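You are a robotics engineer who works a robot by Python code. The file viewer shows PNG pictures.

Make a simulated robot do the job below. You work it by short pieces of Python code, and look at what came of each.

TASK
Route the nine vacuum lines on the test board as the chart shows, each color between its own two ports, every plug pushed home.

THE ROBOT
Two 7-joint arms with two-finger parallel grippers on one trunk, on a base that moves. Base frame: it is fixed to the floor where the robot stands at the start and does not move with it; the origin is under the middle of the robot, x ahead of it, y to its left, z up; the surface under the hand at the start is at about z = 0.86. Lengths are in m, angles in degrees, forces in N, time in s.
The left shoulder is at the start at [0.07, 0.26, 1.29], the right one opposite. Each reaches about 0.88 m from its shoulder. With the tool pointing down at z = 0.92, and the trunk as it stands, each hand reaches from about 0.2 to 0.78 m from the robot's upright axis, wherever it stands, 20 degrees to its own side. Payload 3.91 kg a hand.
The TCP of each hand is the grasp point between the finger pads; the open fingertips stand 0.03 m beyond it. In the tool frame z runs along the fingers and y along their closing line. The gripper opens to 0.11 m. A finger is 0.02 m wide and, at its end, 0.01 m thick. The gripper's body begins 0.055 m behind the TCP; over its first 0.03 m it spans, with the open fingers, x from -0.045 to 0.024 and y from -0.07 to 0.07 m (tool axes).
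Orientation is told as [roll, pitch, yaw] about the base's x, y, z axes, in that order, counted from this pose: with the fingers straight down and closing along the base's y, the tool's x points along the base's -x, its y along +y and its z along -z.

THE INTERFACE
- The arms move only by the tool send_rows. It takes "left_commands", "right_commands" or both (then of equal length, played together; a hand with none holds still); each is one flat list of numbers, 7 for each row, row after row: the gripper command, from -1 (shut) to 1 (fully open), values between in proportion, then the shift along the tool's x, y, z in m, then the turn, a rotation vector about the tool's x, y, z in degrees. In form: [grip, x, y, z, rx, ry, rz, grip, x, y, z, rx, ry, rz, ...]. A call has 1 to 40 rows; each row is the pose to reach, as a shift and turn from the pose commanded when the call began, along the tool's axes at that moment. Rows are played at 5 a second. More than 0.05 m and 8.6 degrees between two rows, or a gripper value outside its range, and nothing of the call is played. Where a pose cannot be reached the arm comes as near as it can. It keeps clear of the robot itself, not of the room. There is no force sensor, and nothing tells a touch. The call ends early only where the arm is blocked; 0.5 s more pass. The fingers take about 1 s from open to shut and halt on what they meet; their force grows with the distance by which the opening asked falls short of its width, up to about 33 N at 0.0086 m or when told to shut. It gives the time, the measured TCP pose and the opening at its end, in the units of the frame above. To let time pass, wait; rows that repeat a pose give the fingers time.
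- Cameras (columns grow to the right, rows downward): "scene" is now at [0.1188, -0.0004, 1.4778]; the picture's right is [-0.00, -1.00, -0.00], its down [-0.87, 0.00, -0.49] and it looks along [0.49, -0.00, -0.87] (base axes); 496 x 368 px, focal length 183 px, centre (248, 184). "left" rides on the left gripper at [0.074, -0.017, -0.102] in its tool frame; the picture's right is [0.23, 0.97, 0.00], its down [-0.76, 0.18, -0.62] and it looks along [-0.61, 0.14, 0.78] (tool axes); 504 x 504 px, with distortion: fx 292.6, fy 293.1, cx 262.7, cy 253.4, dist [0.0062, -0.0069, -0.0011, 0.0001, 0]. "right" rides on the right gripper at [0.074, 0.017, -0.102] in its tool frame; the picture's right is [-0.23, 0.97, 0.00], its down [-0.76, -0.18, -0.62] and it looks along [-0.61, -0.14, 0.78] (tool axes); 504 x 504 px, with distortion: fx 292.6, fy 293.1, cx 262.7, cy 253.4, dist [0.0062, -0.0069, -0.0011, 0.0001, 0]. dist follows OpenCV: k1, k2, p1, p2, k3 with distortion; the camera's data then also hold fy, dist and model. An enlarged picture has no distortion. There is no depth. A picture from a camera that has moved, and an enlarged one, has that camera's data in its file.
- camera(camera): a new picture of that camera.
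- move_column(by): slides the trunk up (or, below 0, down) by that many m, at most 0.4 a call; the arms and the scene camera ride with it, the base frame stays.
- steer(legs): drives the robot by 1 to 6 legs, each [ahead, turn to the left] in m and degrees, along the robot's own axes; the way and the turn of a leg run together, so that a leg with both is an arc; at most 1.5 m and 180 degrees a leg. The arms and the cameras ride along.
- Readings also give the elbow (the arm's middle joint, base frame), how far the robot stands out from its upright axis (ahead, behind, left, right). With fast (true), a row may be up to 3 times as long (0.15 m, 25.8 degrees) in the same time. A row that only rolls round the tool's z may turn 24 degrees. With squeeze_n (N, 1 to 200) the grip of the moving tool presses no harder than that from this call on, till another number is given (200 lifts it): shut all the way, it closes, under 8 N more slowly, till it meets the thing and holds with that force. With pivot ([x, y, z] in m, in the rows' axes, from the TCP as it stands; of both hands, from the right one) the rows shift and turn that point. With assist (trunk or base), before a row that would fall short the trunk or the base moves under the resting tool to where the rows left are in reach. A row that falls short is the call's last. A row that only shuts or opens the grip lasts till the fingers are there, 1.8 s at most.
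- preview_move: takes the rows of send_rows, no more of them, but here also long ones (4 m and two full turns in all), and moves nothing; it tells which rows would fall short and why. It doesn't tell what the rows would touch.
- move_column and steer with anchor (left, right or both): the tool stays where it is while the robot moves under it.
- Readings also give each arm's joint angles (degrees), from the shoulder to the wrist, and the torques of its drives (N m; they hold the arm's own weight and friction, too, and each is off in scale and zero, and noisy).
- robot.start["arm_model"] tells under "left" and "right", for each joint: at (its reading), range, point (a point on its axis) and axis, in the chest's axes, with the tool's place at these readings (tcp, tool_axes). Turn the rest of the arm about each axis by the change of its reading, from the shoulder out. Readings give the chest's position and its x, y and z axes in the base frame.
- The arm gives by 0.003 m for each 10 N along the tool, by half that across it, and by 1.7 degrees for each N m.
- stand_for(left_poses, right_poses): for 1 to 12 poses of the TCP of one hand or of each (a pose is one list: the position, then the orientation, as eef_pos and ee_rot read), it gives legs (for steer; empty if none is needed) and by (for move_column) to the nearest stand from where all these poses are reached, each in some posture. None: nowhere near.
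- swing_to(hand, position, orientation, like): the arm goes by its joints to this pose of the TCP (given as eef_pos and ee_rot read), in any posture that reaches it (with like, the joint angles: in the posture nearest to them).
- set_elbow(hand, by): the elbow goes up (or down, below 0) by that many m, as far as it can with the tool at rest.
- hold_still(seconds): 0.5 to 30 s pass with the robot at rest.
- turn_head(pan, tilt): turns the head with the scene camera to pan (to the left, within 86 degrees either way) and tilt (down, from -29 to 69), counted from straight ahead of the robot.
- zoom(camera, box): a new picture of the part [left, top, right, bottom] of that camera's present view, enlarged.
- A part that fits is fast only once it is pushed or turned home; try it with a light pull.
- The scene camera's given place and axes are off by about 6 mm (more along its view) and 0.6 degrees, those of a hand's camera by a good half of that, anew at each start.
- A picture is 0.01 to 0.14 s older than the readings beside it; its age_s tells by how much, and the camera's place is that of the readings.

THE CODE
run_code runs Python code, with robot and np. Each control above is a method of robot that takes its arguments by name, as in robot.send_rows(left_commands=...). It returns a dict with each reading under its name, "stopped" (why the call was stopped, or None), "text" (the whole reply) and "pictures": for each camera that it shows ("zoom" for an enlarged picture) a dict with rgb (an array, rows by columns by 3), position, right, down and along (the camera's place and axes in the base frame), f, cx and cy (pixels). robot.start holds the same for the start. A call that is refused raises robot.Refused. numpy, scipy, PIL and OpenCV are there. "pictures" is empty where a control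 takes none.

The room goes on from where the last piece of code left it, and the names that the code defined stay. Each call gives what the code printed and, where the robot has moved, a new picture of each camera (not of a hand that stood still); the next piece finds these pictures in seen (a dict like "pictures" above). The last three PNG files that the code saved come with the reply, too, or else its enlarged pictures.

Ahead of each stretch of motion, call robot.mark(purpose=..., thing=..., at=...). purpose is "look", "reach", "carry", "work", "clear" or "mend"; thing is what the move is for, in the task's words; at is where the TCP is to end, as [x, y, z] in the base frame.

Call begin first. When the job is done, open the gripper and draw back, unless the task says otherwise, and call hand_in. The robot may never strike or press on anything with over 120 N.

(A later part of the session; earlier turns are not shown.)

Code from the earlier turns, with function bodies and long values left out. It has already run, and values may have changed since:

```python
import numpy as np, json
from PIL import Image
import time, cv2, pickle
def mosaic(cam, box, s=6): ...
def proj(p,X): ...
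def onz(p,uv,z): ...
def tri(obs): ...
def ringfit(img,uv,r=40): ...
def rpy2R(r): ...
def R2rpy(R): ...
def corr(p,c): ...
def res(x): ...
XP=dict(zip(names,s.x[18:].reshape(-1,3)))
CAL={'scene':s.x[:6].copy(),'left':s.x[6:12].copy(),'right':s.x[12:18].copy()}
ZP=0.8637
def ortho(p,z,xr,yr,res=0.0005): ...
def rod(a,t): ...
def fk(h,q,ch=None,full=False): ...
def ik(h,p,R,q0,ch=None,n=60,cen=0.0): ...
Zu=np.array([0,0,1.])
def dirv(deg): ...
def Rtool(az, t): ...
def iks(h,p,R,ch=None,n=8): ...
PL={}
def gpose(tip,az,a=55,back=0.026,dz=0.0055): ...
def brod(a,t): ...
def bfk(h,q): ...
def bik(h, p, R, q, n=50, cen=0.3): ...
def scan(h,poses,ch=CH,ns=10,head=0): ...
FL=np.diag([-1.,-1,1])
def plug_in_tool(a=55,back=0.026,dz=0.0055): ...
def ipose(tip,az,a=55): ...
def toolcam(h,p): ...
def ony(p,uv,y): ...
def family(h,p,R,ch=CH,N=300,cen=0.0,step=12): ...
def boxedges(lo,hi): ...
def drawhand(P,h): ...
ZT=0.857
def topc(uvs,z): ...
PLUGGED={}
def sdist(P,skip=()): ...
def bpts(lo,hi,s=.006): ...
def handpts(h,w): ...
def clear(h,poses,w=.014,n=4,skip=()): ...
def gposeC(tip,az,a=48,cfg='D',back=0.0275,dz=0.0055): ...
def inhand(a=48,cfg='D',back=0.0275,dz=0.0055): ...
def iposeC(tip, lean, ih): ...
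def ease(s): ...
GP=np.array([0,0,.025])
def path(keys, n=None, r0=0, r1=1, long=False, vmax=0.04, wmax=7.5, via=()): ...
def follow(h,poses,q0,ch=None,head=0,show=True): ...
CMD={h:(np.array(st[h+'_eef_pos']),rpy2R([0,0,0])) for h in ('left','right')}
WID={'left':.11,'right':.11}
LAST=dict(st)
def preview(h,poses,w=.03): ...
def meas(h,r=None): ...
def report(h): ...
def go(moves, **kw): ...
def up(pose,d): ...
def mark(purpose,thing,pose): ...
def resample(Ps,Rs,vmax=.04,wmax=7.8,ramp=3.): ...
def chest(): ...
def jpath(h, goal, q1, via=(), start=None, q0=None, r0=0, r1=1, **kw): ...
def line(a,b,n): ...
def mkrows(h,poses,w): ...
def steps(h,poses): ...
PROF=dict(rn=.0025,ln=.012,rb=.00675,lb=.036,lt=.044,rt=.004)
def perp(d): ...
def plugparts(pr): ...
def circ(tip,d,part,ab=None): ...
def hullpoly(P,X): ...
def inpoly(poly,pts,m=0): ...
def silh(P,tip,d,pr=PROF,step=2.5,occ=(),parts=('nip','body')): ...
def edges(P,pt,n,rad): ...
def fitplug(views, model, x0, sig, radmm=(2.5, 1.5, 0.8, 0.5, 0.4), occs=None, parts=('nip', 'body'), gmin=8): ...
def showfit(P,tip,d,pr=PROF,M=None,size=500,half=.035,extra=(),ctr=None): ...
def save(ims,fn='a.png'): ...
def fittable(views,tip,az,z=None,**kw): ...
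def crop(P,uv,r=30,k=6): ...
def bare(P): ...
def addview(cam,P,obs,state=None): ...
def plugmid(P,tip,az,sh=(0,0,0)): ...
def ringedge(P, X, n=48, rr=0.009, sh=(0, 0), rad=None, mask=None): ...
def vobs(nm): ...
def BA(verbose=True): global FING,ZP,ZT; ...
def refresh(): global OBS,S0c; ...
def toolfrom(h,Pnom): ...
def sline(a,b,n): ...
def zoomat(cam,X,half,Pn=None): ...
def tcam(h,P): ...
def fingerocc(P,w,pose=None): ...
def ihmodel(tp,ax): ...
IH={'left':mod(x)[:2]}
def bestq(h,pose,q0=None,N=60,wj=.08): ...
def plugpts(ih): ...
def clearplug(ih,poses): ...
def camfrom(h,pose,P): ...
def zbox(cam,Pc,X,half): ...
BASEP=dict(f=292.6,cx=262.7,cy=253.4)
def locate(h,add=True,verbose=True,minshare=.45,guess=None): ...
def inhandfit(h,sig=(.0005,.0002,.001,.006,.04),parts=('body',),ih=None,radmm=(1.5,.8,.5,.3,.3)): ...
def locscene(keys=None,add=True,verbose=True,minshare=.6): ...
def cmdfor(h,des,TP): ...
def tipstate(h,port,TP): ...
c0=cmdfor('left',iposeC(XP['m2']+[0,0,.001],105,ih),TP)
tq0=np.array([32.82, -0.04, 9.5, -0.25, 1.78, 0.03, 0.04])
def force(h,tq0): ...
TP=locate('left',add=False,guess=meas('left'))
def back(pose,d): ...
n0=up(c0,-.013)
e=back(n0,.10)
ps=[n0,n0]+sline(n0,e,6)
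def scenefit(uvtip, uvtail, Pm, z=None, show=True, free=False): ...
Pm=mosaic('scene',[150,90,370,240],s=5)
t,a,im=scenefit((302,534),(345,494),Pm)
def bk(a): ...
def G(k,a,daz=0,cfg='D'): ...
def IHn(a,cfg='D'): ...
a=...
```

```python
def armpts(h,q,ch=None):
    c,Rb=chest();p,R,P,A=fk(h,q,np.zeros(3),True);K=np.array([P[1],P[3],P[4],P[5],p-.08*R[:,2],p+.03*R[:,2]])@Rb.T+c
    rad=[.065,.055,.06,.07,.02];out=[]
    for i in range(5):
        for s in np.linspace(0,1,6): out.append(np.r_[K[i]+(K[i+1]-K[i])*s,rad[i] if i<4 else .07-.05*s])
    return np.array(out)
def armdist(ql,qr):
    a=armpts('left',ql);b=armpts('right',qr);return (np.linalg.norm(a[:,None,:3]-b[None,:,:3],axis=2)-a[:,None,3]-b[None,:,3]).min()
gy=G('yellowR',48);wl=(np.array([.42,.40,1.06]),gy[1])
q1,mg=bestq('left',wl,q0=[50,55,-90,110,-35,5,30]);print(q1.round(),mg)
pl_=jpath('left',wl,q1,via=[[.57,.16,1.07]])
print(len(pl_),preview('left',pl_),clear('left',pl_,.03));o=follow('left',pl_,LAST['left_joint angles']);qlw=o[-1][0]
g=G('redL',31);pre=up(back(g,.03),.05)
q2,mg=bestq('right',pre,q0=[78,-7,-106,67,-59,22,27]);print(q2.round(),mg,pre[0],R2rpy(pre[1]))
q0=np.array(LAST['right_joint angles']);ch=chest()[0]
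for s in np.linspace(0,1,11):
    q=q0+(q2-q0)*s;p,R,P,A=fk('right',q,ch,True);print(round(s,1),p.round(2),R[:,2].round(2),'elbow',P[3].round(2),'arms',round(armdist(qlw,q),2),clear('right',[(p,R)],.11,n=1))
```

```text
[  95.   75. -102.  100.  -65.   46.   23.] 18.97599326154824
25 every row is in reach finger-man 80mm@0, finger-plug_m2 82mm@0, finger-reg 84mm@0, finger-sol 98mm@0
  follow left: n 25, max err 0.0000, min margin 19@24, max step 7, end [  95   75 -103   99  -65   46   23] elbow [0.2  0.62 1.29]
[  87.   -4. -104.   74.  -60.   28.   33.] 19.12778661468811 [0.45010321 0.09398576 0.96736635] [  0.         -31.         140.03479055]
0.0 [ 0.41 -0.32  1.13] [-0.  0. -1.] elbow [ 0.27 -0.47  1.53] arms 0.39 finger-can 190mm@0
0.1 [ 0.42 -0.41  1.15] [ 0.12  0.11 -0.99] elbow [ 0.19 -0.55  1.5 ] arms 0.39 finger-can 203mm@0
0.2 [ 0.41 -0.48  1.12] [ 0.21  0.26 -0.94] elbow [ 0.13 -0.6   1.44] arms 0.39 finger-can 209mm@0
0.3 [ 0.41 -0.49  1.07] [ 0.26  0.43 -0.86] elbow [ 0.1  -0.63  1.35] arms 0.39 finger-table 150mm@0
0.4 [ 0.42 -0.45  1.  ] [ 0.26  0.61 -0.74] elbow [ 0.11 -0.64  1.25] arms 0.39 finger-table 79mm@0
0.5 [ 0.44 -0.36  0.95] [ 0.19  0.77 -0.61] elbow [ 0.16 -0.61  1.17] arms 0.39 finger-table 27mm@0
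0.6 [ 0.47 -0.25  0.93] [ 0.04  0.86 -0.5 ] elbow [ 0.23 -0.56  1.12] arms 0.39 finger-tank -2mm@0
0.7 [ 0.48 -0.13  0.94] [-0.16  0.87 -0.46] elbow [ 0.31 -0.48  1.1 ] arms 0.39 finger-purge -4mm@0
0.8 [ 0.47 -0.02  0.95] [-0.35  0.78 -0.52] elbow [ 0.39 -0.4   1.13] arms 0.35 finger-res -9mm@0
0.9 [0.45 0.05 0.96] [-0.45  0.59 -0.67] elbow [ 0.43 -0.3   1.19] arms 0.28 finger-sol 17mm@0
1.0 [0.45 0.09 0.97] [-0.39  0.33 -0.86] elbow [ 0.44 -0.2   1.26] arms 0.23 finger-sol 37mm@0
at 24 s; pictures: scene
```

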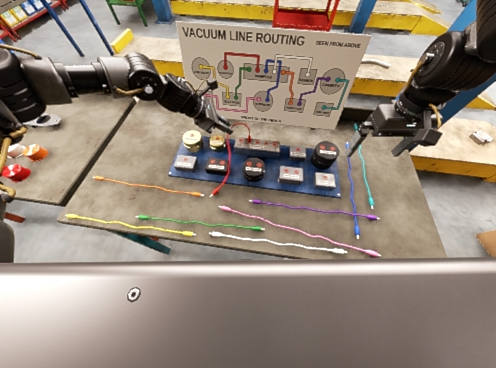

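```python
for via in ([[.42,-.42,1.10],[.44,-.15,1.06]],[[.44,-.15,1.06]]):
    pr_=jpath('right',pre,q2,via=via);print(len(pr_),preview('right',pr_))
for pos,az,a in (([.45,-.15,1.11],110,40),([.45,-.05,1.11],120,35),([.47,0,1.10],125,31),([.45,-.25,1.12],100,45)):
    mid=(np.array(pos),Rtool(az,a)@FL);qm,mg=bestq('right',mid,q0=[70,30,-80,100,-50,20,40])
    ps=[fk('right',q0+(qm-q0)*s,ch) for s in np.linspace(0,1,21)]
    print(pos,qm.round(),round(mg),'min z',min(p[2] for p,R in ps).round(3),clear('right',ps,.11,n=2),'min y',min(p[1] for p,R in ps).round(2))
```

```text
29 right hand would fall short: row 16, 17, 18, 19, 20, 21, 22, 23, 24, 25, 26, 27, 28, 29 (row 16: joint 1, 2 at its end (1 is at the shoulder); short by 0.009 m and 3.0 degrees; another posture of the arm reaches the last pose; with assist the robot looks for a place from which the rows are in reach)
28 right hand would fall short: row 3, 4, 5, 6, 7, 8, 12, 13, 14, 15, 16, 17, 18, 19, 20, 21, 22, 23, 24, 25, 26, 27, 28 (row 3: joint 7 at its end (1 is at the shoulder); short by 0.022 m and 6.0 degrees; another posture of the arm reaches the last pose; with assist the robot looks for a place from which the rows are in reach)
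[0.45, -0.15, 1.11] [ 102.   45. -102.  114.  -49.   30.   60.] 30 min z 1.08 finger-can 95mm@14, finger-tank 122mm@13 min y -0.46
[0.45, -0.05, 1.11] [ 103.   27. -102.  108.  -50.   29.   61.] 34 min z 1.071 finger-can 78mm@12, finger-tank 109mm@12 min y -0.46
[0.47, 0, 1.1] [ 105.   15. -106.   98.  -50.   32.   57.] 34 min z 1.055 finger-can 58mm@12, finger-tank 90mm@11 min y -0.46
[0.45, -0.25, 1.12] [100.  62. -98. 114. -53.  35.  55.] 30 min z 1.093 finger-can 116mm@16, finger-tank 146mm@15 min y -0.48
at 24 s; pictures: scene
```

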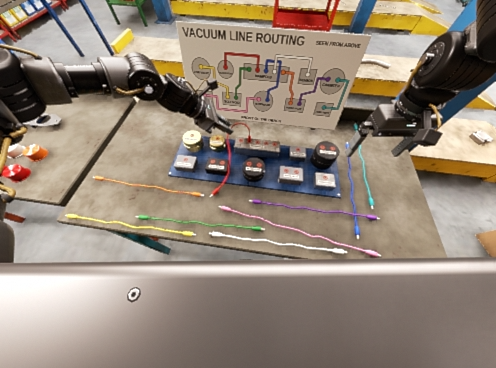

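```python
mark('clear','left hand away from the red line, toward the yellow line',wl)
go({'left':(pl_,np.linspace(.026,.032,len(pl_)))})
mid=(np.array([.45,-.05,1.11]),Rtool(120,35)@FL);qm,mg=bestq('right',mid,q0=[70,30,-80,100,-50,20,40])
mark('reach','red line, free plug',g)
r=robot.swing_to(hand='right',position=[float(v) for v in mid[0]],orientation=[float(v) for v in R2rpy(mid[1])],like=[float(v) for v in qm])
LAST.update(r);CMD['right']=mid;report('right')
pre=up(back(g,.02),.03)
pr_=jpath('right',pre,q2,via=[[.44,.07,.99]]);print(len(pr_),preview('right',pr_+[g]),clear('right',pr_,.06))
```

```text
left t 29.3 pos [0.4203 0.4004 1.06  ] err mm [ 0.3  0.4 -0. ] deg [-0.    0.   -0.08] open 0.0314 q [ 87  75 -92  99 -69  44  22] chest z 1.2892 stopped None
Traceback (most recent call last):
  File "code43", line 6, in <module>
    r=robot.swing_to(hand='right',position=[float(v) for v in mid[0]],orientation=[float(v) for v in R2rpy(mid[1])],like=[float(v) for v in qm])
Refused: it found no way there; nothing moved
at 29 s; pictures: scene, left
```

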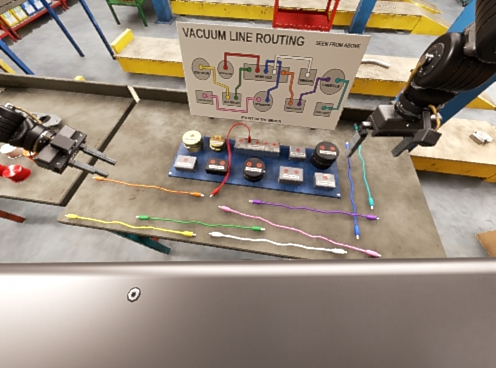

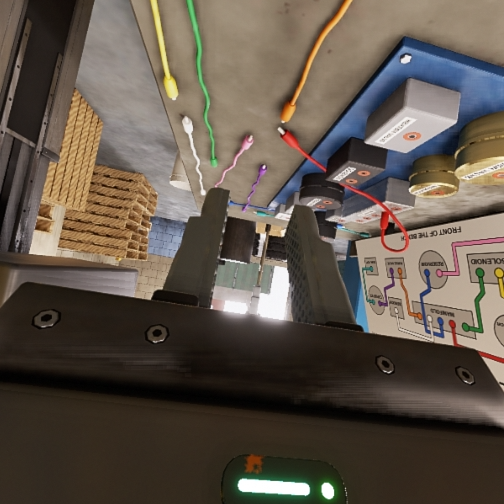

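```python
def swing(h,pose,like=None):
    kw={} if like is None else dict(like=[float(v) for v in like])
    try: r=robot.swing_to(hand=h,position=[float(v) for v in pose[0]],orientation=[float(v) for v in R2rpy(pose[1])],**kw)
    except robot.Refused as e: print('refused',e);return False
    LAST.update(r);CMD[h]=pose;report(h);return True
print(R2rpy(mid[1]),np.abs(rpy2R(R2rpy(mid[1]))-mid[1]).max())
for pos,az,a,qq in (([.45,-.15,1.12],110,35,[85,45,-85,110,-55,25,50]),([.47,-.25,1.13],100,35,[85,60,-85,110,-55,25,50]),([.5,-.3,1.14],90,25,[80,70,-80,110,-55,25,50])):
    mid=(np.array(pos),Rtool(az,a)@FL);qm,mg=bestq('right',mid,q0=qq)
    ps=[fk('right',q0+(qm-q0)*s,ch) for s in np.linspace(0,1,21)]
    print(pos,qm.round(),round(mg),'min z',min(p[2] for p,R in ps).round(3),clear('right',ps,.11,n=1))
    if swing('right',mid,qm): break
```

```text
[  0. -35. 120.] 2.220446049250313e-16
[0.45, -0.15, 1.12] [ 104.   43. -100.  115.  -54.   29.   62.] 29 min z 1.084 finger-can 100mm@14
right t 34.3 pos [ 0.4504 -0.1494  1.121 ] err mm [0.4 0.6 1. ] deg [-0.18  0.2  -0.03] open 0.1102 q [102  43 -97 115 -57  28  62] chest z 1.2911 stopped None
at 34 s; pictures: scene, right
```

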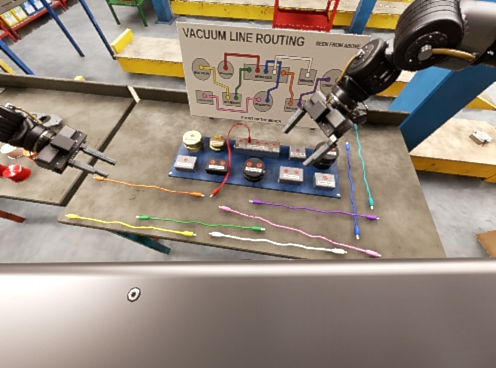

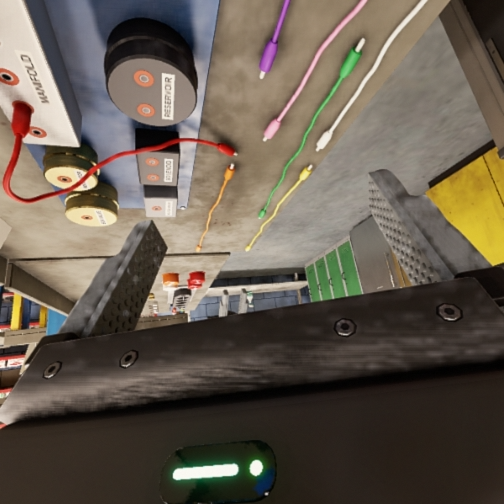

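```python
TR=locate('right');TL=locate('left');es=locscene()
t0=time.time();BA(False);BA();refresh();print(time.time()-t0)
TR=locate('right',add=False,verbose=False);TL=locate('left',add=False,verbose=False);es=locscene(add=False)
def handview(h,TPh,X,half=.04):
    Pc=corr(camfrom(h,TPh,BASEP),CAL[h]);return corr(camfrom(h,TPh,zbox(h,Pc,X,half)),CAL[h])
def sceneview(es,X,half=.04):
    P=robot.camera(camera='scene')['pictures']['scene'];return corr(corr(zbox('scene',corr(P,CAL['scene']),X,half),es),CAL['scene'])
def fit5(views,tip,az,pitch=0,sig=(.003,.003,.002,6,6),**kw):
    dd=lambda x:dirv(x[3])*np.cos(np.radians(x[4]))+Zu*np.sin(np.radians(x[4]))
    mod=lambda x:(x[:3]+.024*dd(x),dd(x),PROF)
    x,sd,M=fitplug(views,mod,np.r_[tip-.024*dirv(az),az,pitch],sig,**kw);t,d,_=mod(x)
    print('plug tip',t.round(4),'mid z-ZP mm',round((x[2]-ZP)*1000,1),'az',round(x[3],1),'pitch',round(x[4],1),'sd',(sd[:3]*1000).round(2),sd[3:].round(1))
    return t,x[3],x[4],[showfit(v,t,d,M=M,size=400) for v in views]
t,a=PL['redL'];X=t-.02*dirv(a)
t,a,pi_,ims=fit5([sceneview(es,X),handview('right',TR,X),handview('left',TL,X)],t,a);save(ims)
```

```text
locate right true-cmd mm [-0.26  0.27 -0.13] deg [-0.11  0.09 -0.02] ports {'reg': (np.float64(1.0), np.float64(0.998), 0.2), 'm1': (np.float64(0.76), np.float64(1.0), 0.2), 'm2': (np.float64(0.68), np.float64(0.997), 0.1), 's1': (np.float64(1.0), np.float64(1.014), 0.1), 's2': (np.float64(1.0), np.float64(1.012), 0.1), 'r1': (np.float64(1.0), np.float64(1.009), 0.0), 'r2': (np.float64(1.0), np.float64(1.008), 0.2)}
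locate left true-cmd mm [-0.87  1.02 -0.81] deg [-0.11 -0.09 -0.23] ports {'reg': (np.float64(1.0), np.float64(1.007), 0.5), 'heat': (np.float64(1.0), np.float64(1.006), 0.5), 's1': (np.float64(1.0), np.float64(1.018), 0.2)}
scene fix [-0.01  0.05  0.13  0.01  0.02 -0.01] 16 ports, max res 0.4
cost 20.7 dof 223 ZT 0.8602 FING [0.0097 0.0303 0.0009] [0.0001 0.0005 0.0001]
cost 20.7 dof 223 ZT 0.8602 FING [0.0097 0.0303 0.0009] [0.0001 0.0005 0.0001]
scene [2.97 1.78 4.31 0.42 0.52 0.27]
left [ 2.   -2.55 -0.4  -0.05  0.01 -0.02]
right [ 1.83 -2.26 -3.   -0.08  0.05  0.22]
[[ 0.08  0.02  0.17 -0.01  0.05 -0.01]
 [ 0.02  0.01 -0.06  0.   -0.    0.02]
 [ 0.3  -0.81  0.04  0.05  0.02 -0.04]
 [-0.06 -0.01  0.01  0.    0.01 -0.  ]
 [-0.05  0.47 -0.06 -0.03  0.   -0.05]
 [ 0.09  0.22 -0.22 -0.01 -0.01  0.  ]
 [ 0.34 -0.41 -0.12  0.03  0.04 -0.  ]
 [ 0.04 -0.01  0.06  0.    0.01 -0.  ]]
[('right', 'F:left:-:+', array([-0.2,  1.7]))]
{'egr': [0.6614, 0.215, 0.9201], 'reg': [0.6514, 0.1123, 0.9124], 'm1': [0.6364, 0.0165, 0.9163], 'm2': [0.6312, -0.0171, 0.9163], 'm3': [0.6259, -0.0507, 0.9163], 'm4': [0.6207, -0.0843, 0.9163], 'm5': [0.6154, -0.1178, 0.9163], 'sen': [0.6005, -0.2136, 0.9004], 'c1': [0.5779, -0.293, 0.9404], 'c2': [0.572, -0.3305, 0.9404], 'heat': [0.5524, 0.2299, 0.9022], 's1': [0.5388, 0.1237, 0.9063], 's2': [0.533, 0.0862, 0.9063], 'r1': [0.5203, -0.015, 0.9162], 'r2': [0.5144, -0.0525, 0.9162], 'p1': [0.4957, -0.1528, 0.9062], 'p2': [0.4898, -0.1903, 0.9063], 'tank': [0.4683, -0.295, 0.9006]} [0.0003 0.0003 0.0005]
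24.711966037750244
scene fix [ 0.1   0.02  0.08  0.01  0.01 -0.  ] 16 ports, max res 0.3
plug tip [0.41   0.1292 0.8644] mid z-ZP mm 1.6 az 135.0 pitch -10.1 sd [0.04 0.05 0.02] [0.1 0.1]
at 34 s; pictures: a.png
```

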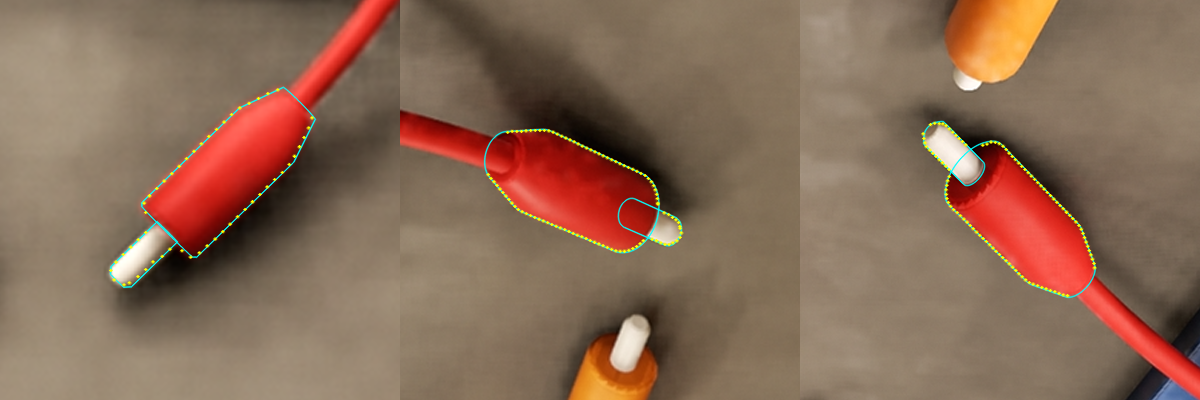

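```python
def grasp(tip,az,pitch,a,daz=0,zc=.0009,depth=.0075):
    d=dirv(az)*np.cos(np.radians(pitch))+Zu*np.sin(np.radians(pitch));c=tip-.027*d
    az=az+daz;d=dirv(az)*np.cos(np.radians(pitch))+Zu*np.sin(np.radians(pitch));tip=c+.027*d
    RU=Rtool(az,a);u=RU[:,0];n=np.cross(d,np.cross(Zu,d));n/=np.linalg.norm(n)
    s=.0143+.0194*(u@d);A=tip-s*d;k=min(depth,(A[2]-ZT-zc)/n[2]);A=A-k*n
    p=A+.0097*u-.0303*RU[:,2];R=RU@FL
    return (p,R),(R.T@(tip-p),R.T@d)
g,ihn=grasp(t,a,pi_,32);print(g[0],ihn,clear('right',[g],.032))
q2,mg=bestq('right',g,q0=[78,-7,-106,67,-59,22,27])
f=g[0]+g[1]@GP
pr_=jpath('right',g,q2,via=[[.43,.03,1.02],f+[.004,-.004,.045]],r1=.8,vmax=.035);print(len(pr_),preview('right',pr_),clear('right',pr_[:-3],.05))
mark('reach','red line, free plug',g)
W=np.interp(np.arange(len(pr_)),[0,len(pr_)*.6],[.11,.032])
go({'right':(pr_,W)})
IH['right']=ihn
ih,im=inhandfit('right',sig=(.001,.003,.003,.05,.05),radmm=(3,2,1,.5,.3));save([im])
```

```text
[0.43641126 0.10272926 0.89286972] (array([-1.66247493e-02, -3.20204575e-17,  4.39680583e-02]), array([-7.42149716e-01,  8.07896752e-17,  6.70234137e-01])) finger-table 2mm@0, cam-res 10mm@0, finger-board 19mm@0, body-sol 20mm@0
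14 every row is in reach finger-sol 39mm@10, finger-board 46mm@10, finger-table 51mm@10, cam-res 59mm@10
right t 37.6 pos [0.4367 0.1032 0.8914] err mm [ 0.3  0.5 -1.5] deg [-0.2  -0.08  0.03] open 0.0326 q [  81   -5 -113   72  -48   24   38] chest z 1.2908 stopped None
inhand change axial,y,e2 [-0.94 -0.26  0.17] tilt [-0.08 -0.48] sd [0.22 0.04 0.08] [0.08 0.14]
at 38 s; pictures: scene, right, a.png
```

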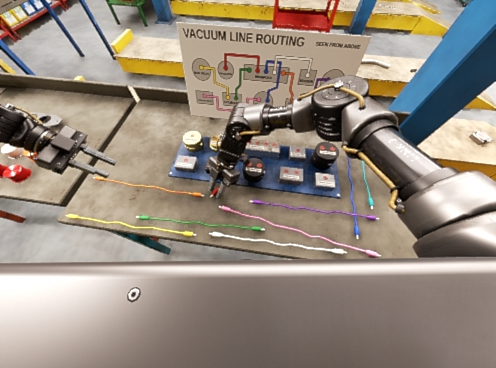

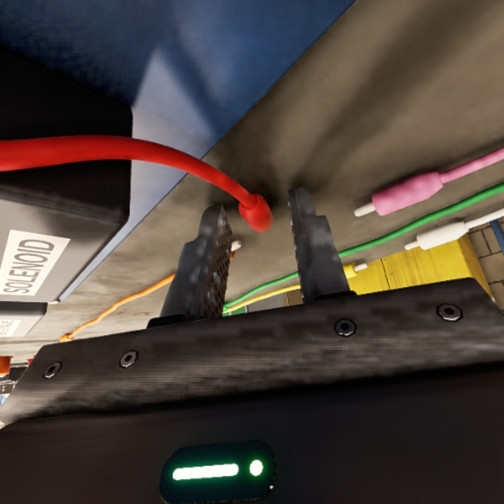

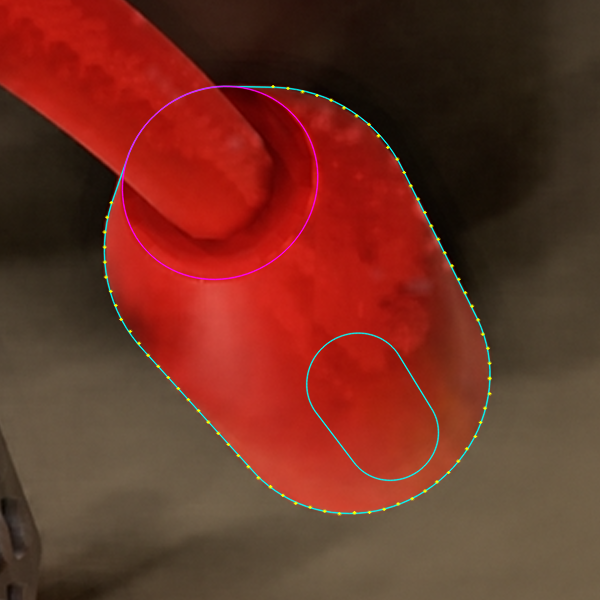

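```python
def close(h,ih,shift=(0,0,0)):
    IH[h]=ih
    go({h:([up(CMD[h],np.array(shift,float))],0.)})
    tp,ax=ih;tp=tp-CMD[h][1].T@np.array(shift,float);c=tp-.027*ax;c[1]=0;ax=ax*[1,0,1];ax/=np.linalg.norm(ax)
    IH[h]=(c+.027*ax,ax);ih,im=inhandfit(h,sig=(.0004,.0003,.001,.01,.04));IH[h]=ih;return im
def carry(h,port,lean,via,r0=.12,r1=.85,hh=.012,q0=None,**kw):
    ip=iposeC(XP[port]+[0,0,hh],lean,IH[h]);q1,mg=bestq(h,ip,q0=q0);f=ip[0]+ip[1]@GP;s0=CMD[h][0]+CMD[h][1]@GP
    pa=jpath(h,ip,q1,via=[np.array(v) for v in via]+[f+[0,0,.03]+.004*dirv(lean)],r0=r0,r1=r1,**kw)
    print('carry',len(pa),'margin',round(mg),q1.round(),preview(h,pa,0));follow(h,pa,LAST[h+'_joint angles'],chest()[0],heading())
    print(' hand',clear(h,pa[2:]));print(' plug',clearplug(IH[h],pa));print(' home',clear(h,[up(ip,-hh-.0122)]))
    return pa
def heading(): 
    Rb=chest()[1];return np.degrees(np.arctan2(Rb[1,0],Rb[0,0]))
im=close('right',ih,-.0005*dirv(a));save([im])
s0=CMD['right'][0]+CMD['right'][1]@GP
pa=carry('right','reg',198,[s0+[0,0,.06],[.47,.13,1.0],[.58,.125,1.01]],r0=.15,r1=.8)
```

```text
right t 38.3 pos [0.437  0.1031 0.8935] err mm [0.2 0.7 0.6] deg [-0.2  -0.08 -0.07] open 0.0121 q [  81   -5 -113   72  -48   24   38] chest z 1.2908 stopped None
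inhand change axial,y,e2 [-0.02 -0.04 -0.06] tilt [-0.23  0.64] sd [0.39 0.06 0.13] [0.17 0.22]
carry 20 margin 19 [ 77.  -4. -97.  75. -46. -50. -49.] every row is in reach
  follow right: n 20, max err 0.0000, min margin 15@15, max step 10, end [  80   -5 -103   75  -46  -47  -43] elbow [ 0.44 -0.2   1.22]
 hand finger-reg 26mm@17, finger-egr 53mm@17, finger-sol 54mm@0, finger-table 56mm@0
 plug [6, 25, 54, 66, 74, 82, 88, 88, 85, 81, 78, 78, 78, 78, 79, 70, 59, 36, 18, 11]
 home finger-reg 2mm@0, body-sol 40mm@0, body-man 44mm@0, finger-board 45mm@0
at 38 s; pictures: scene, right, a.png
```

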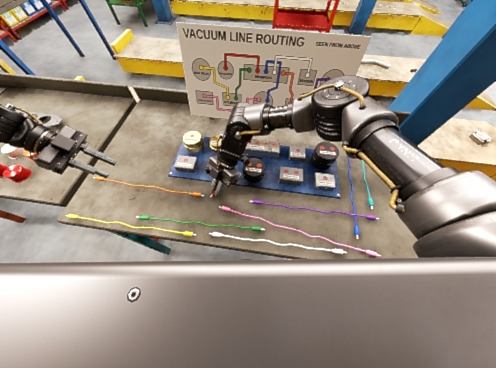

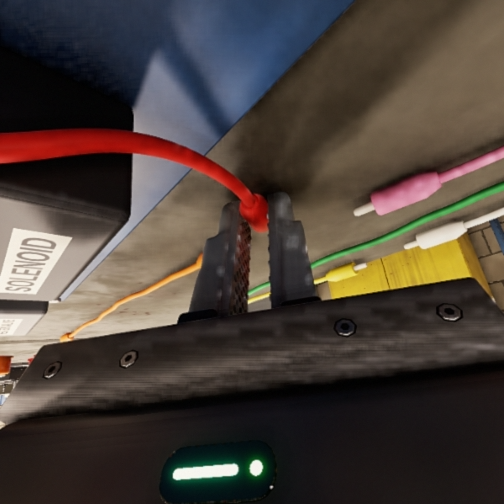

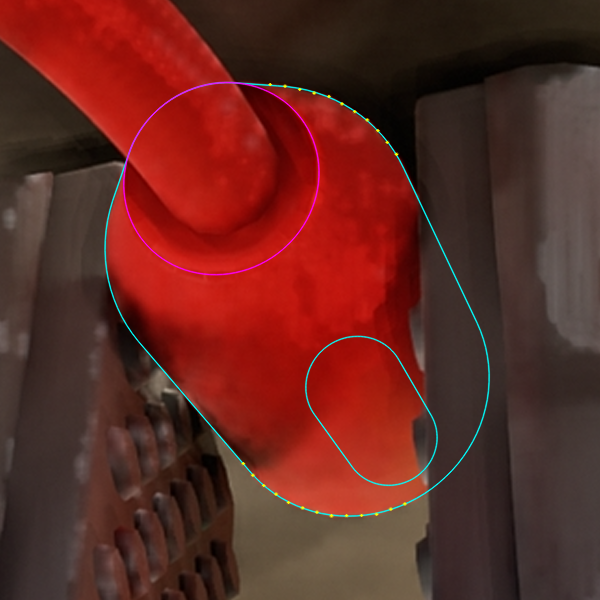

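```python
pa=carry('right','reg',198,[s0+[0,0,.06],[.47,.13,1.0],[.58,.125,1.01]],r0=.15,r1=.8,hh=.007)
mark('carry','red line plug to regulator',iposeC(XP['reg']-[0,0,.012],198,IH['right']))
go({'right':(pa,0.)})
TQ={}
def aim(h,port,add=True,**kw):
    global TP
    TP=locate(h,add=add);ih,im=inhandfit(h,**kw);IH[h]=ih;tipstate(h,port,TP);TQ[h]=np.array(LAST[h+'_joint torques'])
    v=handview(h,TP,XP[port]+[0,0,.015],.03)
    return [im,showfit(v,TP[0]+TP[1]@ih[0],TP[1]@ih[1],size=600,half=.028,extra=[circ(XP[port],Zu,[(0,.00845)]),circ(XP[port],Zu,[(0,.003)])])]
ims=aim('right','reg')
TL=locate('left',add=False,verbose=False)
ims.append(showfit(handview('left',TL,XP['reg']+[0,0,.02]),TP[0]+TP[1]@IH['right'][0],TP[1]@IH['right'][1],size=600,extra=[circ(XP['reg'],Zu,[(0,.00845)])]))
save(ims)
```

```text
carry 20 margin 19 [ 76.  -4. -98.  75. -45. -50. -49.] every row is in reach
  follow right: n 20, max err 0.0000, min margin 16@15, max step 11, end [  79   -5 -103   75  -45  -48  -44] elbow [ 0.44 -0.2   1.21]
 hand finger-reg 21mm@17, finger-egr 51mm@17, finger-sol 55mm@0, finger-man 56mm@17
 plug [6, 25, 54, 66, 74, 82, 88, 88, 85, 81, 78, 78, 78, 78, 78, 69, 55, 31, 13, 6]
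 home finger-reg 2mm@0, body-sol 40mm@0, body-man 44mm@0, finger-board 45mm@0
right t 42.8 pos [0.6309 0.1075 0.9594] err mm [-0.2  1.9 -1.2] deg [-0.12  0.04 -0.08] open 0.0121 q [  89  -11 -120   75  -42  -38  -26] chest z 1.2908 stopped None
locate right true-cmd mm [-1.78  0.19 -1.07] deg [-0.    0.07 -0.11] ports {'egr': (np.float64(1.0), np.float64(1.006), 0.1), 'm1': (np.float64(0.75), np.float64(1.001), 0.1)}
inhand change axial,y,e2 [-0.04 -0.03 -0.03] tilt [-0.18  0.22] sd [0.46 0.07 0.16] [0.18 0.26]
tip-port mm [-1.93  0.24  5.94] axis tilt deg [-0.34  0.1 ]
at 43 s; pictures: scene, right, a.png
```

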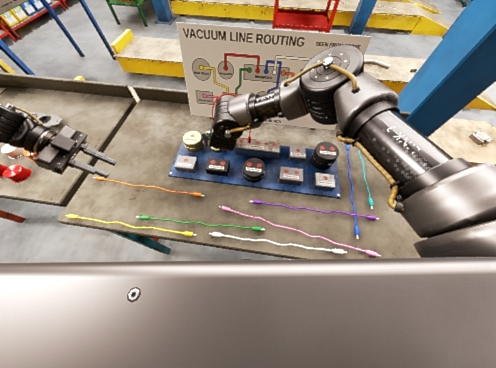

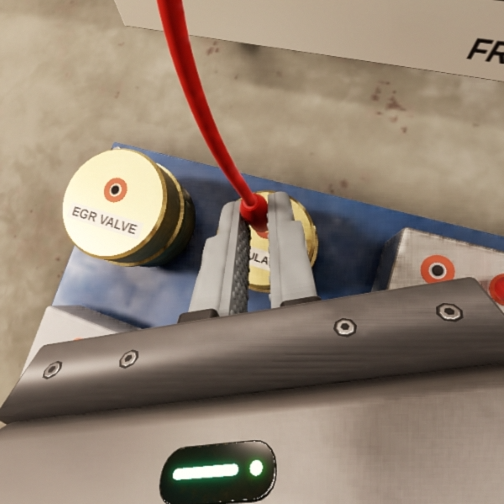

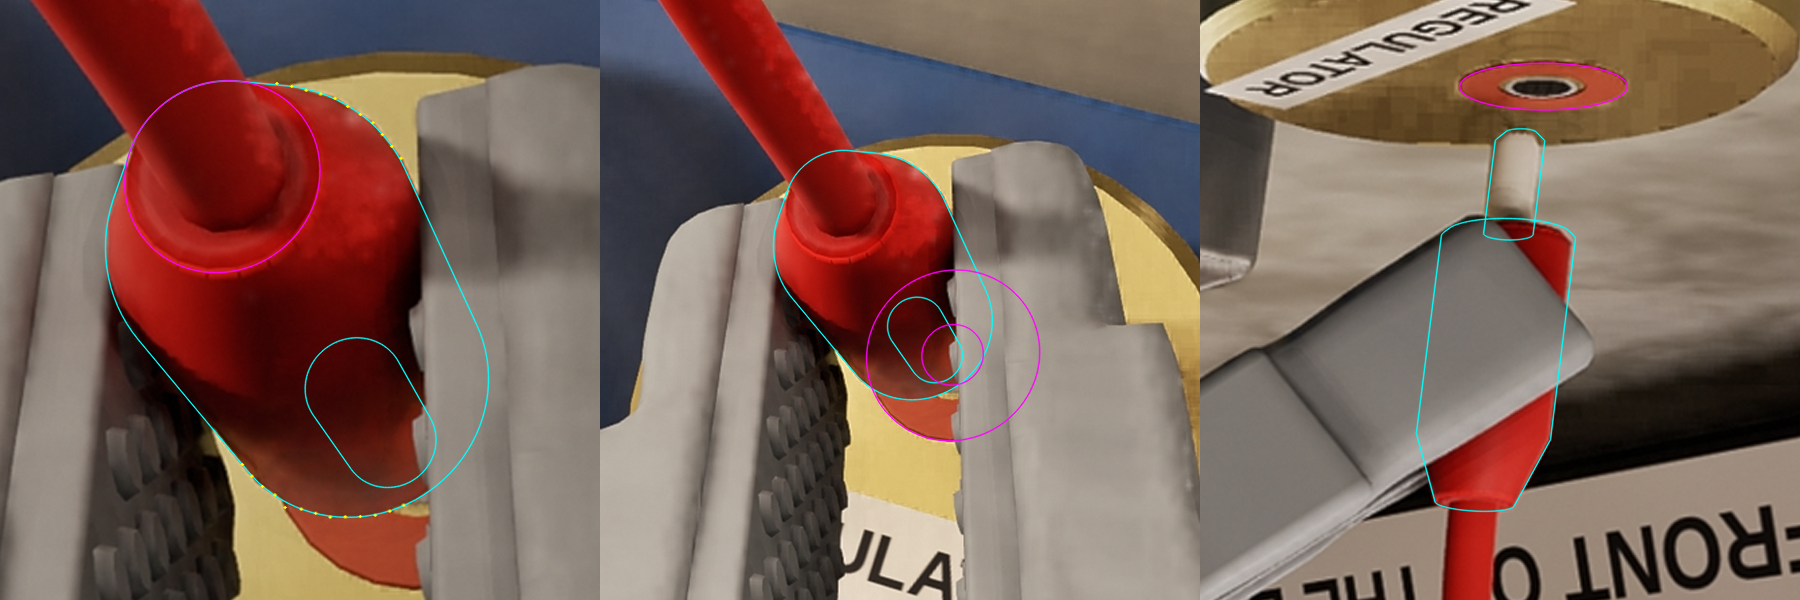

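```python
C0={}
def insert(h,port,lean,color,over=.0115):
    global TP
    c0=cmdfor(h,iposeC(XP[port]+[0,0,.002],lean,IH[h]),TP);c0=up(c0,-.002);C0[h]=c0
    ps=[up(c0,d) for d in (.003,0,-.004,-.009,-.014,-.019,-.0122-over)]
    mark('work','push %s plug home in %s'%(color,PN[port]),up(c0,-.0122))
    go({h:(ps,0.)})
    T2=locate(h,add=False,guess=meas(h),verbose=False,minshare=.4);t=tipstate(h,port,T2);print('force',force(h,TQ[h]).round(1))
    dz=meas(h)[0][2]-CMD[h][0][2]
    if t[2]>-.0105 or dz>over+.004: print('NOT HOME?');return False
    mark('work','light pull on %s plug in %s'%(color,PN[port]),up(c0,-.0122))
    go({h:([up(c0,d) for d in (-.017,-.012,-.0095)],0.)})
    T2=locate(h,add=False,guess=meas(h),verbose=True,minshare=.4);ih,im=inhandfit(h);IH[h]=ih;t=tipstate(h,port,T2);print('force',force(h,TQ[h]).round(1))
    TP=T2
    if t[2]<-.0112: PLUGGED[port]=color;return True
    return False
PN=dict(egr='EGR valve',reg='regulator',m1='manifold port 1',m2='manifold port 2',m3='manifold port 3',m4='manifold port 4',m5='manifold port 5',sen='sensor',c1='canister left port',c2='canister right port',heat='heater valve',s1='solenoid left port',s2='solenoid right port',r1='reservoir left port',r2='reservoir right port',p1='purge valve left port',p2='purge valve right port',tank='tank vent')
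print(insert('right','reg',198,'red'))
save([showfit(handview('left',TL,XP['reg']+[0,0,.02]),TP[0]+TP[1]@IH['right'][0],TP[1]@IH['right'][1],size=600,extra=[circ(XP['reg'],Zu,[(0,.00845)])])])
Image.fromarray(robot.camera(camera='left')['pictures']['left']['rgb'][::-1,::-1]).save('b.png')
```

```text
right t 44.5 pos [0.6323 0.1048 0.9413] err mm [-0.5 -0.6 10.4] deg [ 0.34 -1.09 -0.2 ] open 0.0121 q [  85  -10 -120   73  -38  -41  -31] chest z 1.2904 stopped None
tip-port mm [  0.46   0.22 -12.58] axis tilt deg [1.12 0.36]
force [ 1.9 -0.3 13.8]
right t 45.2 pos [0.6327 0.1057 0.941 ] err mm [-0.1  0.3 -4.1] deg [-0.18  0.43  0.1 ] open 0.0121 q [  86  -10 -119   73  -40  -40  -31] chest z 1.2907 stopped None
locate right true-cmd mm [-1.22  0.37 -3.95] deg [ 0.02  0.02 -0.05] ports {'egr': (np.float64(1.0), np.float64(0.998), 0.0), 'm1': (np.float64(0.61), np.float64(0.999), 0.1)}
inhand change axial,y,e2 [-0.03 -0.    0.02] tilt [-0.11 -0.01] sd [0.47 0.07 0.16] [0.17 0.24]
tip-port mm [  0.24   0.17 -12.5 ] axis tilt deg [-0.4  -0.05]
force [-1.6 -3.1 -4.4]
True
at 45 s; pictures: scene, right, a.png, b.png
```

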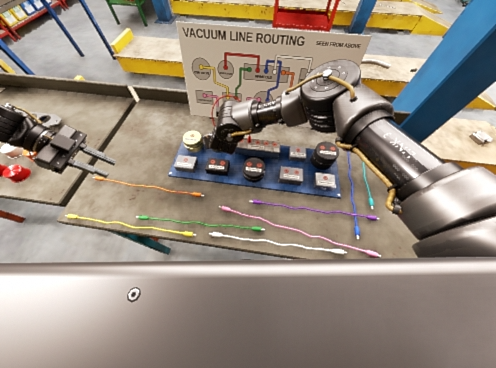

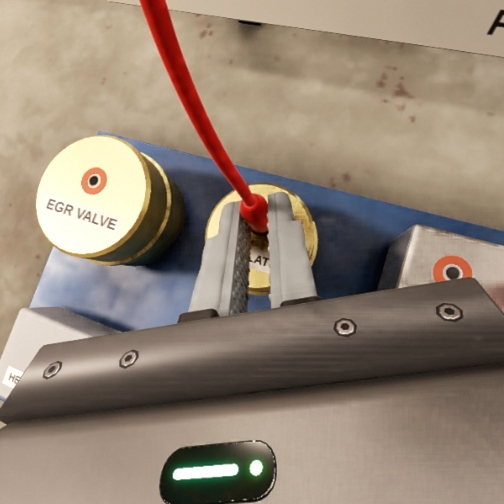

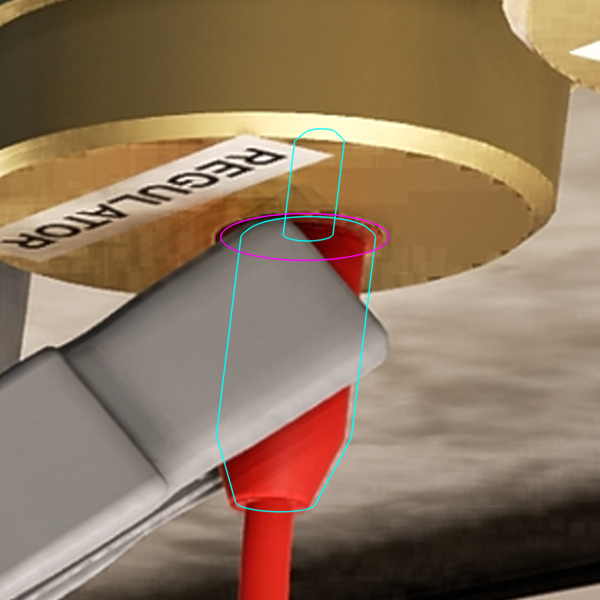

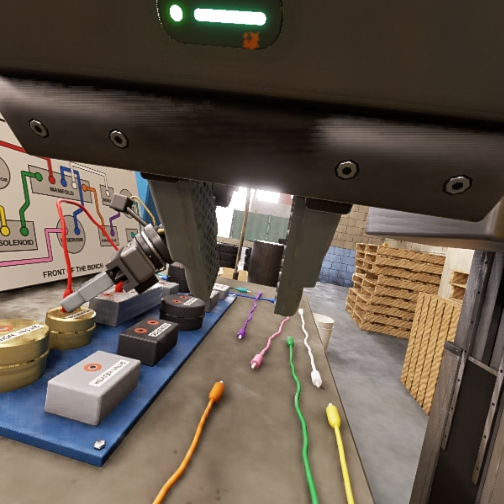

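```python
def refit(k,hands=(),es=None,guess=None,sig=(.003,.003,.001,6,2),scene=True):
    t,a=PL[k][:2] if guess is None else guess;X=t-.02*dirv(a);views=[]
    if scene: views.append(sceneview(locscene(add=False,verbose=False) if es is None else es,X))
    for h,T in hands: views.append(handview(h,T,X))
    t,a,pi_,ims=fit5(views,np.r_[t[:2],ZP],a,sig=sig);PL[k]=(t,a);PIT[k]=pi_;return ims
PIT={}
def release(h,d=.07,w=.024):
    n0=up(C0[h],-.0125);e=back(n0,d)
    return [n0,n0],e,w
def leave(h,goal,via,q0=None,w=.024,w1=.032,r0=.3,r1=1,**kw):
    n0=up(C0[h],-.0125);q1,mg=bestq(h,goal,q0=q0);f=n0[0]+n0[1]@GP;zz=n0[1][:,2]
    pa=jpath(h,goal,q1,via=[f-.03*zz,f-.07*zz]+list(via),start=n0,r0=r0,r1=r1,**kw)
    W=[0.,w]+list(np.interp(np.arange(len(pa)),[5,max(6,len(pa)*.6)],[w,w1]));pa=[n0,n0]+pa
    print('leave',h,len(pa),'margin',round(mg),q1.round(),preview(h,pa));o=follow(h,pa,LAST[h+'_joint angles'],chest()[0],heading());print(' ',clear(h,pa[4:],w1))
    return pa,W,[x[0] for x in o]
def reach(h,g,via=(),q0=None,r0=0,r1=.8,w=.032,**kw):
    q1,mg=bestq(h,g,q0=q0);f=g[0]+g[1]@GP
    pa=jpath(h,g,q1,via=list(via)+[f+[0,0,.04]-.006*g[1][:,2]],r0=r0,r1=r1,vmax=.035,**kw)
    print('reach',h,len(pa),'margin',round(mg),q1.round(),preview(h,pa));o=follow(h,pa,LAST[h+'_joint angles'],chest()[0],heading());print(' ',clear(h,pa[:-3],w),'|',clear(h,[g],w))
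    return pa,list(np.interp(np.arange(len(pa)),[0,len(pa)*.6],[WID[h],w])),[x[0] for x in o]
def delay(h,m,n):
    pa,W,Q=m;return [CMD[h]]*n+list(pa),[WID[h]]*n+list(W),[np.array(LAST[h+'_joint angles'])]*n+list(Q)
def both(ml,mr):
    n=max(len(ml[2]),len(mr[2]));d=[armdist(ml[2][min(i,len(ml[2])-1)],mr[2][min(i,len(mr[2])-1)]) for i in range(n)];print('arms apart',np.round(min(d),3),'@',np.argmin(d))
save(refit('greenR',[('left',TL)]))
g,ihn=grasp(*PL['greenR'],0,45)
wr=(np.array([.42,-.24,1.10]),Rtool(95,42)@FL)
mr=leave('right',wr,[[.53,.02,1.06]],q0=[85,45,-85,110,-50,25,55])
ml=delay('left',reach('left',g,via=[[.34,.15,1.0]],q0=[40,30,-80,115,-40,-15,45]),12);both(ml,mr)
```

```text
plug tip [ 0.2875 -0.0644  0.8673] mid z-ZP mm 0.8 az -95.7 pitch -1.2 sd [0.04 0.12 0.1 ] [0.2 0.5]
leave right 25 margin 20 [ 87.  65. -83. 124. -58.  24.  63.] every row is in reach
  follow right: n 25, max err 0.0000, min margin 12@6, max step 13, end [ 94  65 -93 124 -53  25  63] elbow [ 0.26 -0.59  1.3 ]
  finger-plug_reg 39mm@0, finger-reg 42mm@0, finger-man 49mm@0, finger-sol 61mm@0
reach left 18 margin 21 [ 44.  26. -81. 123. -49. -29.  59.] every row is in reach
  follow left: n 18, max err 0.0000, min margin 7@10, max step 7, end [ 51  27 -92 123 -40 -28  61] elbow [0.34 0.4  1.07]
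  finger-table 51mm@14, cam-table 84mm@14, body-table 101mm@14, body-res 131mm@14 | finger-table 1mm@0, cam-table 34mm@0, body-table 51mm@0, wrist-table 82mm@0
arms apart 0.208 @ 26
at 45 s; pictures: scene, a.png
```

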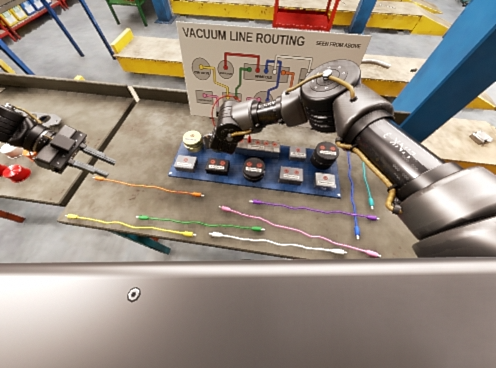

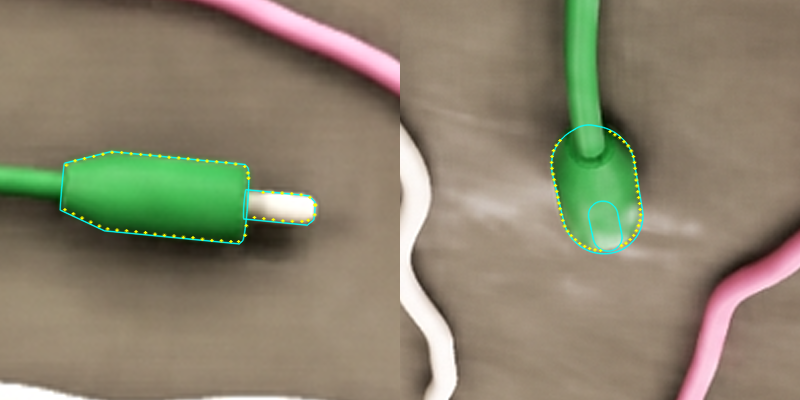

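```python
def flat(k): return np.r_[PL[k][0][:2],ZP],PL[k][1],0
g,ihn=grasp(*flat('greenR'),45)
ml=delay('left',reach('left',g,via=[[.34,.15,1.0]],q0=[40,30,-80,115,-40,-15,45]),12)
mark('reach','green line, right plug (the other hand lets go of red)',g)
go({'left':ml[:2],'right':mr[:2]})
def pregrip(h,ihn):
    IH[h]=ihn;ih,im=inhandfit(h,sig=(.001,.003,.003,.05,.05),radmm=(3,2,1,.5,.3));return ih,im
ih,im=pregrip('left',ihn);save([im])
def overview(box=(150,60,400,262),s=5,fn='c.png'):
    global Pm
    Pm=mosaic('scene',list(box),s=s);Image.fromarray(Pm['rgb']).save(fn)
overview()
```

```text
reach left 18 margin 21 [ 41.  26. -77. 123. -53. -30.  59.] every row is in reach
  follow left: n 18, max err 0.0000, min margin 7@10, max step 7, end [ 51  27 -92 123 -40 -28  61] elbow [0.34 0.4  1.07]
  finger-table 51mm@14, cam-table 84mm@14, body-table 101mm@14, body-res 131mm@14 | finger-table 1mm@0, cam-table 34mm@0, body-table 51mm@0, wrist-table 82mm@0
left t 51.7 pos [ 0.2922 -0.0234  0.8886] err mm [ 0.4 -1.4 -0.8] deg [ 0.01  0.14 -0.1 ] open 0.0314 q [ 54  26 -95 123 -38 -28  62] chest z 1.287 stopped None
right t 51.7 pos [ 0.4201 -0.2408  1.1004] err mm [ 0.1 -0.8  0.4] deg [ 0.01 -0.07  0.03] open 0.032 q [ 87  64 -82 124 -59  25  63] chest z 1.287 stopped None
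inhand change axial,y,e2 [-0.84  0.85 -0.82] tilt [-0.1  -0.41] sd [0.29 0.04 0.08] [0.1  0.16]
at 52 s; pictures: scene, right, left, a.png, c.png
```

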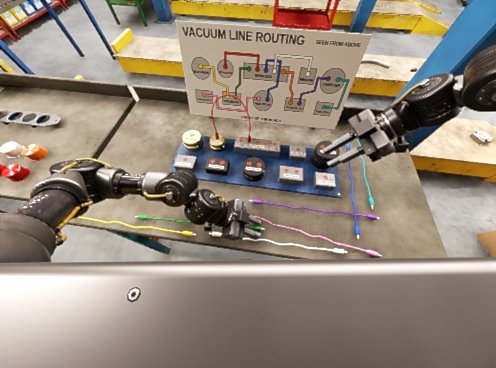

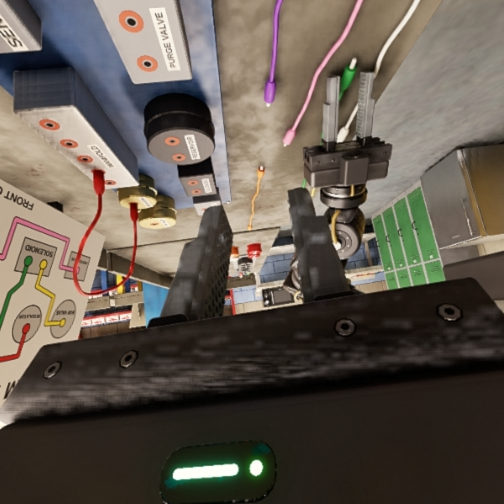

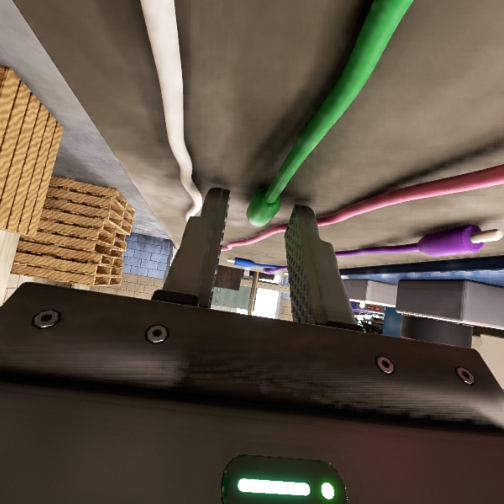

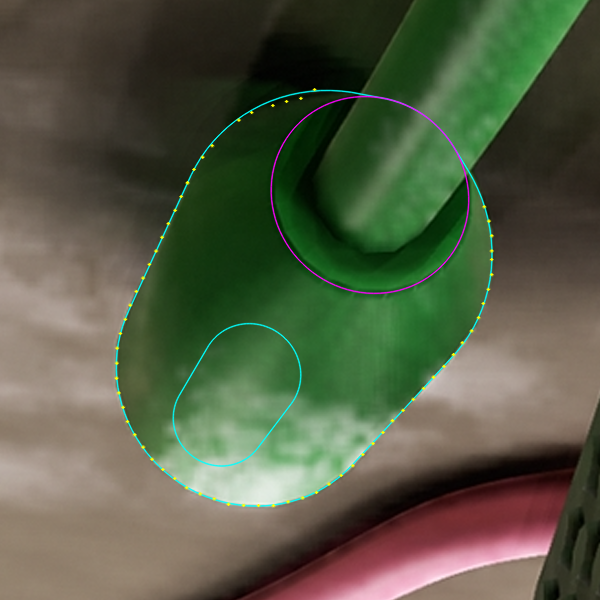

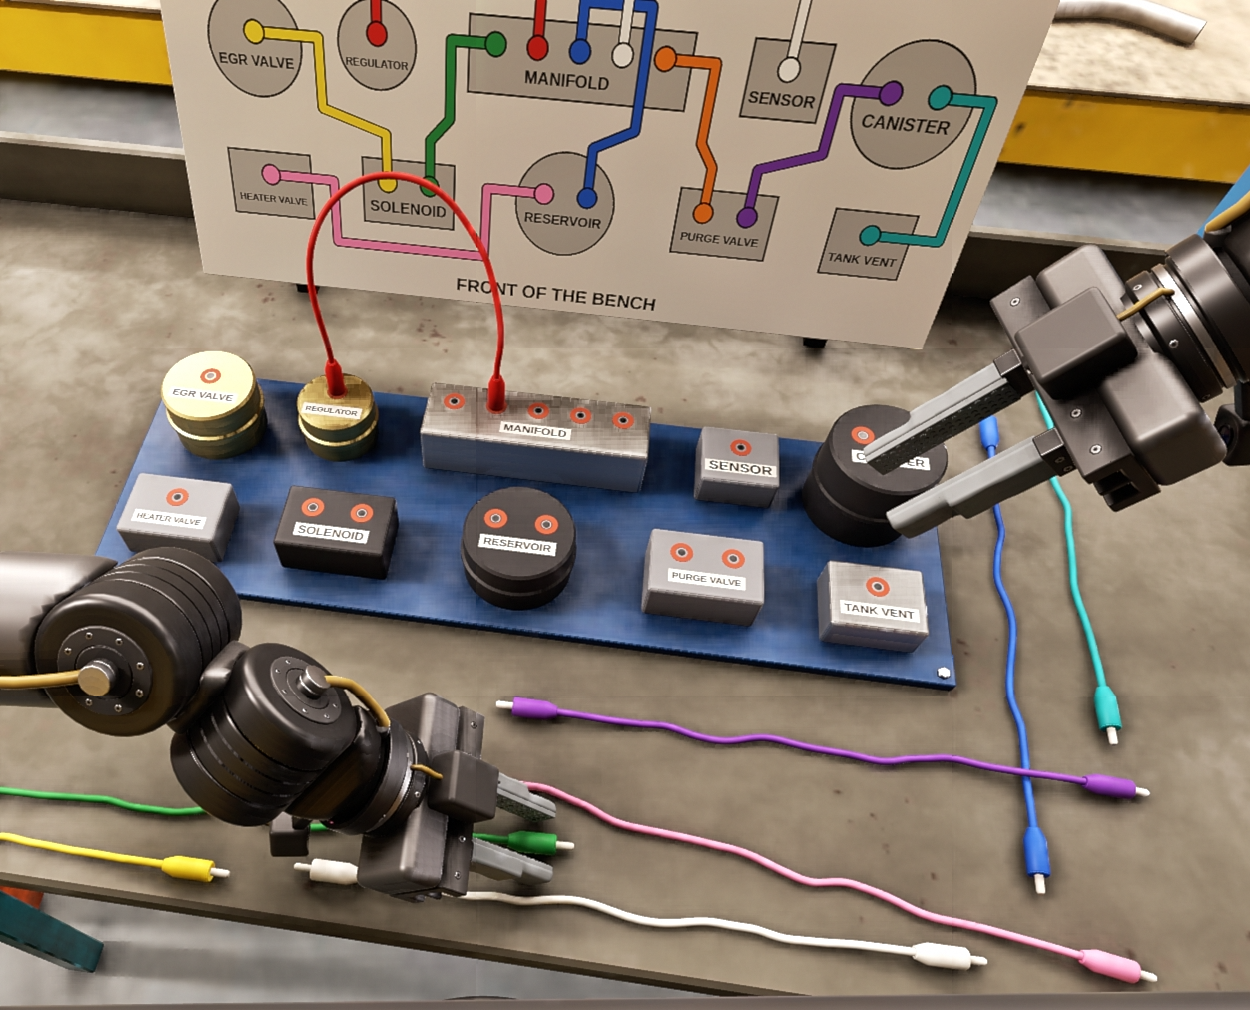

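```python
def grip(h,ihn,ih,k=.8):
    d=CMD[h][1]@((ih[0]-.027*ih[1])-(ihn[0]-.027*ihn[1]))*k;print('shift mm',(d*1000).round(1))
    return close(h,ih,d)
def here(h): return CMD[h][0]+CMD[h][1]@GP
im=grip('left',ihn,ih);save([im])
s0=here('left')
pa=carry('left','s2',180,[s0+[.01,.003,.055],[.42,.03,.975]],r0=.15,r1=.85,hh=.007)
```

```text
shift mm [ 0.7  0.6 -0.7]
left t 52.5 pos [ 0.2932 -0.0221  0.8898] err mm [ 0.7 -0.7  1. ] deg [ 0.01  0.14 -0.1 ] open 0.0123 q [ 54  26 -95 123 -38 -28  62] chest z 1.2871 stopped None
inhand change axial,y,e2 [ 0.1  -0.19 -0.36] tilt [ 0.14 -1.09] sd [0.38 0.07 0.13] [0.26 0.32]
carry 24 margin 18 [  38.   22.  -70.  119.   15.  -97. -124.] every row is in reach
  follow left: n 24, max err 0.0000, min margin 4@11, max step 15, end [  31   19  -57  119   -5  -97 -116] elbow [0.27 0.36 0.98]
 hand finger-sol 21mm@21, finger-table 50mm@0, finger-board 59mm@21, finger-res 61mm@21
 plug [5, 24, 48, 58, 65, 72, 77, 82, 87, 91, 92, 83, 75, 68, 61, 56, 54, 53, 44, 41, 39, 32, 13, 6]
 home finger-sol 2mm@0, finger-board 39mm@0, finger-table 48mm@0, finger-res 54mm@0
at 53 s; pictures: scene, left, a.png
```

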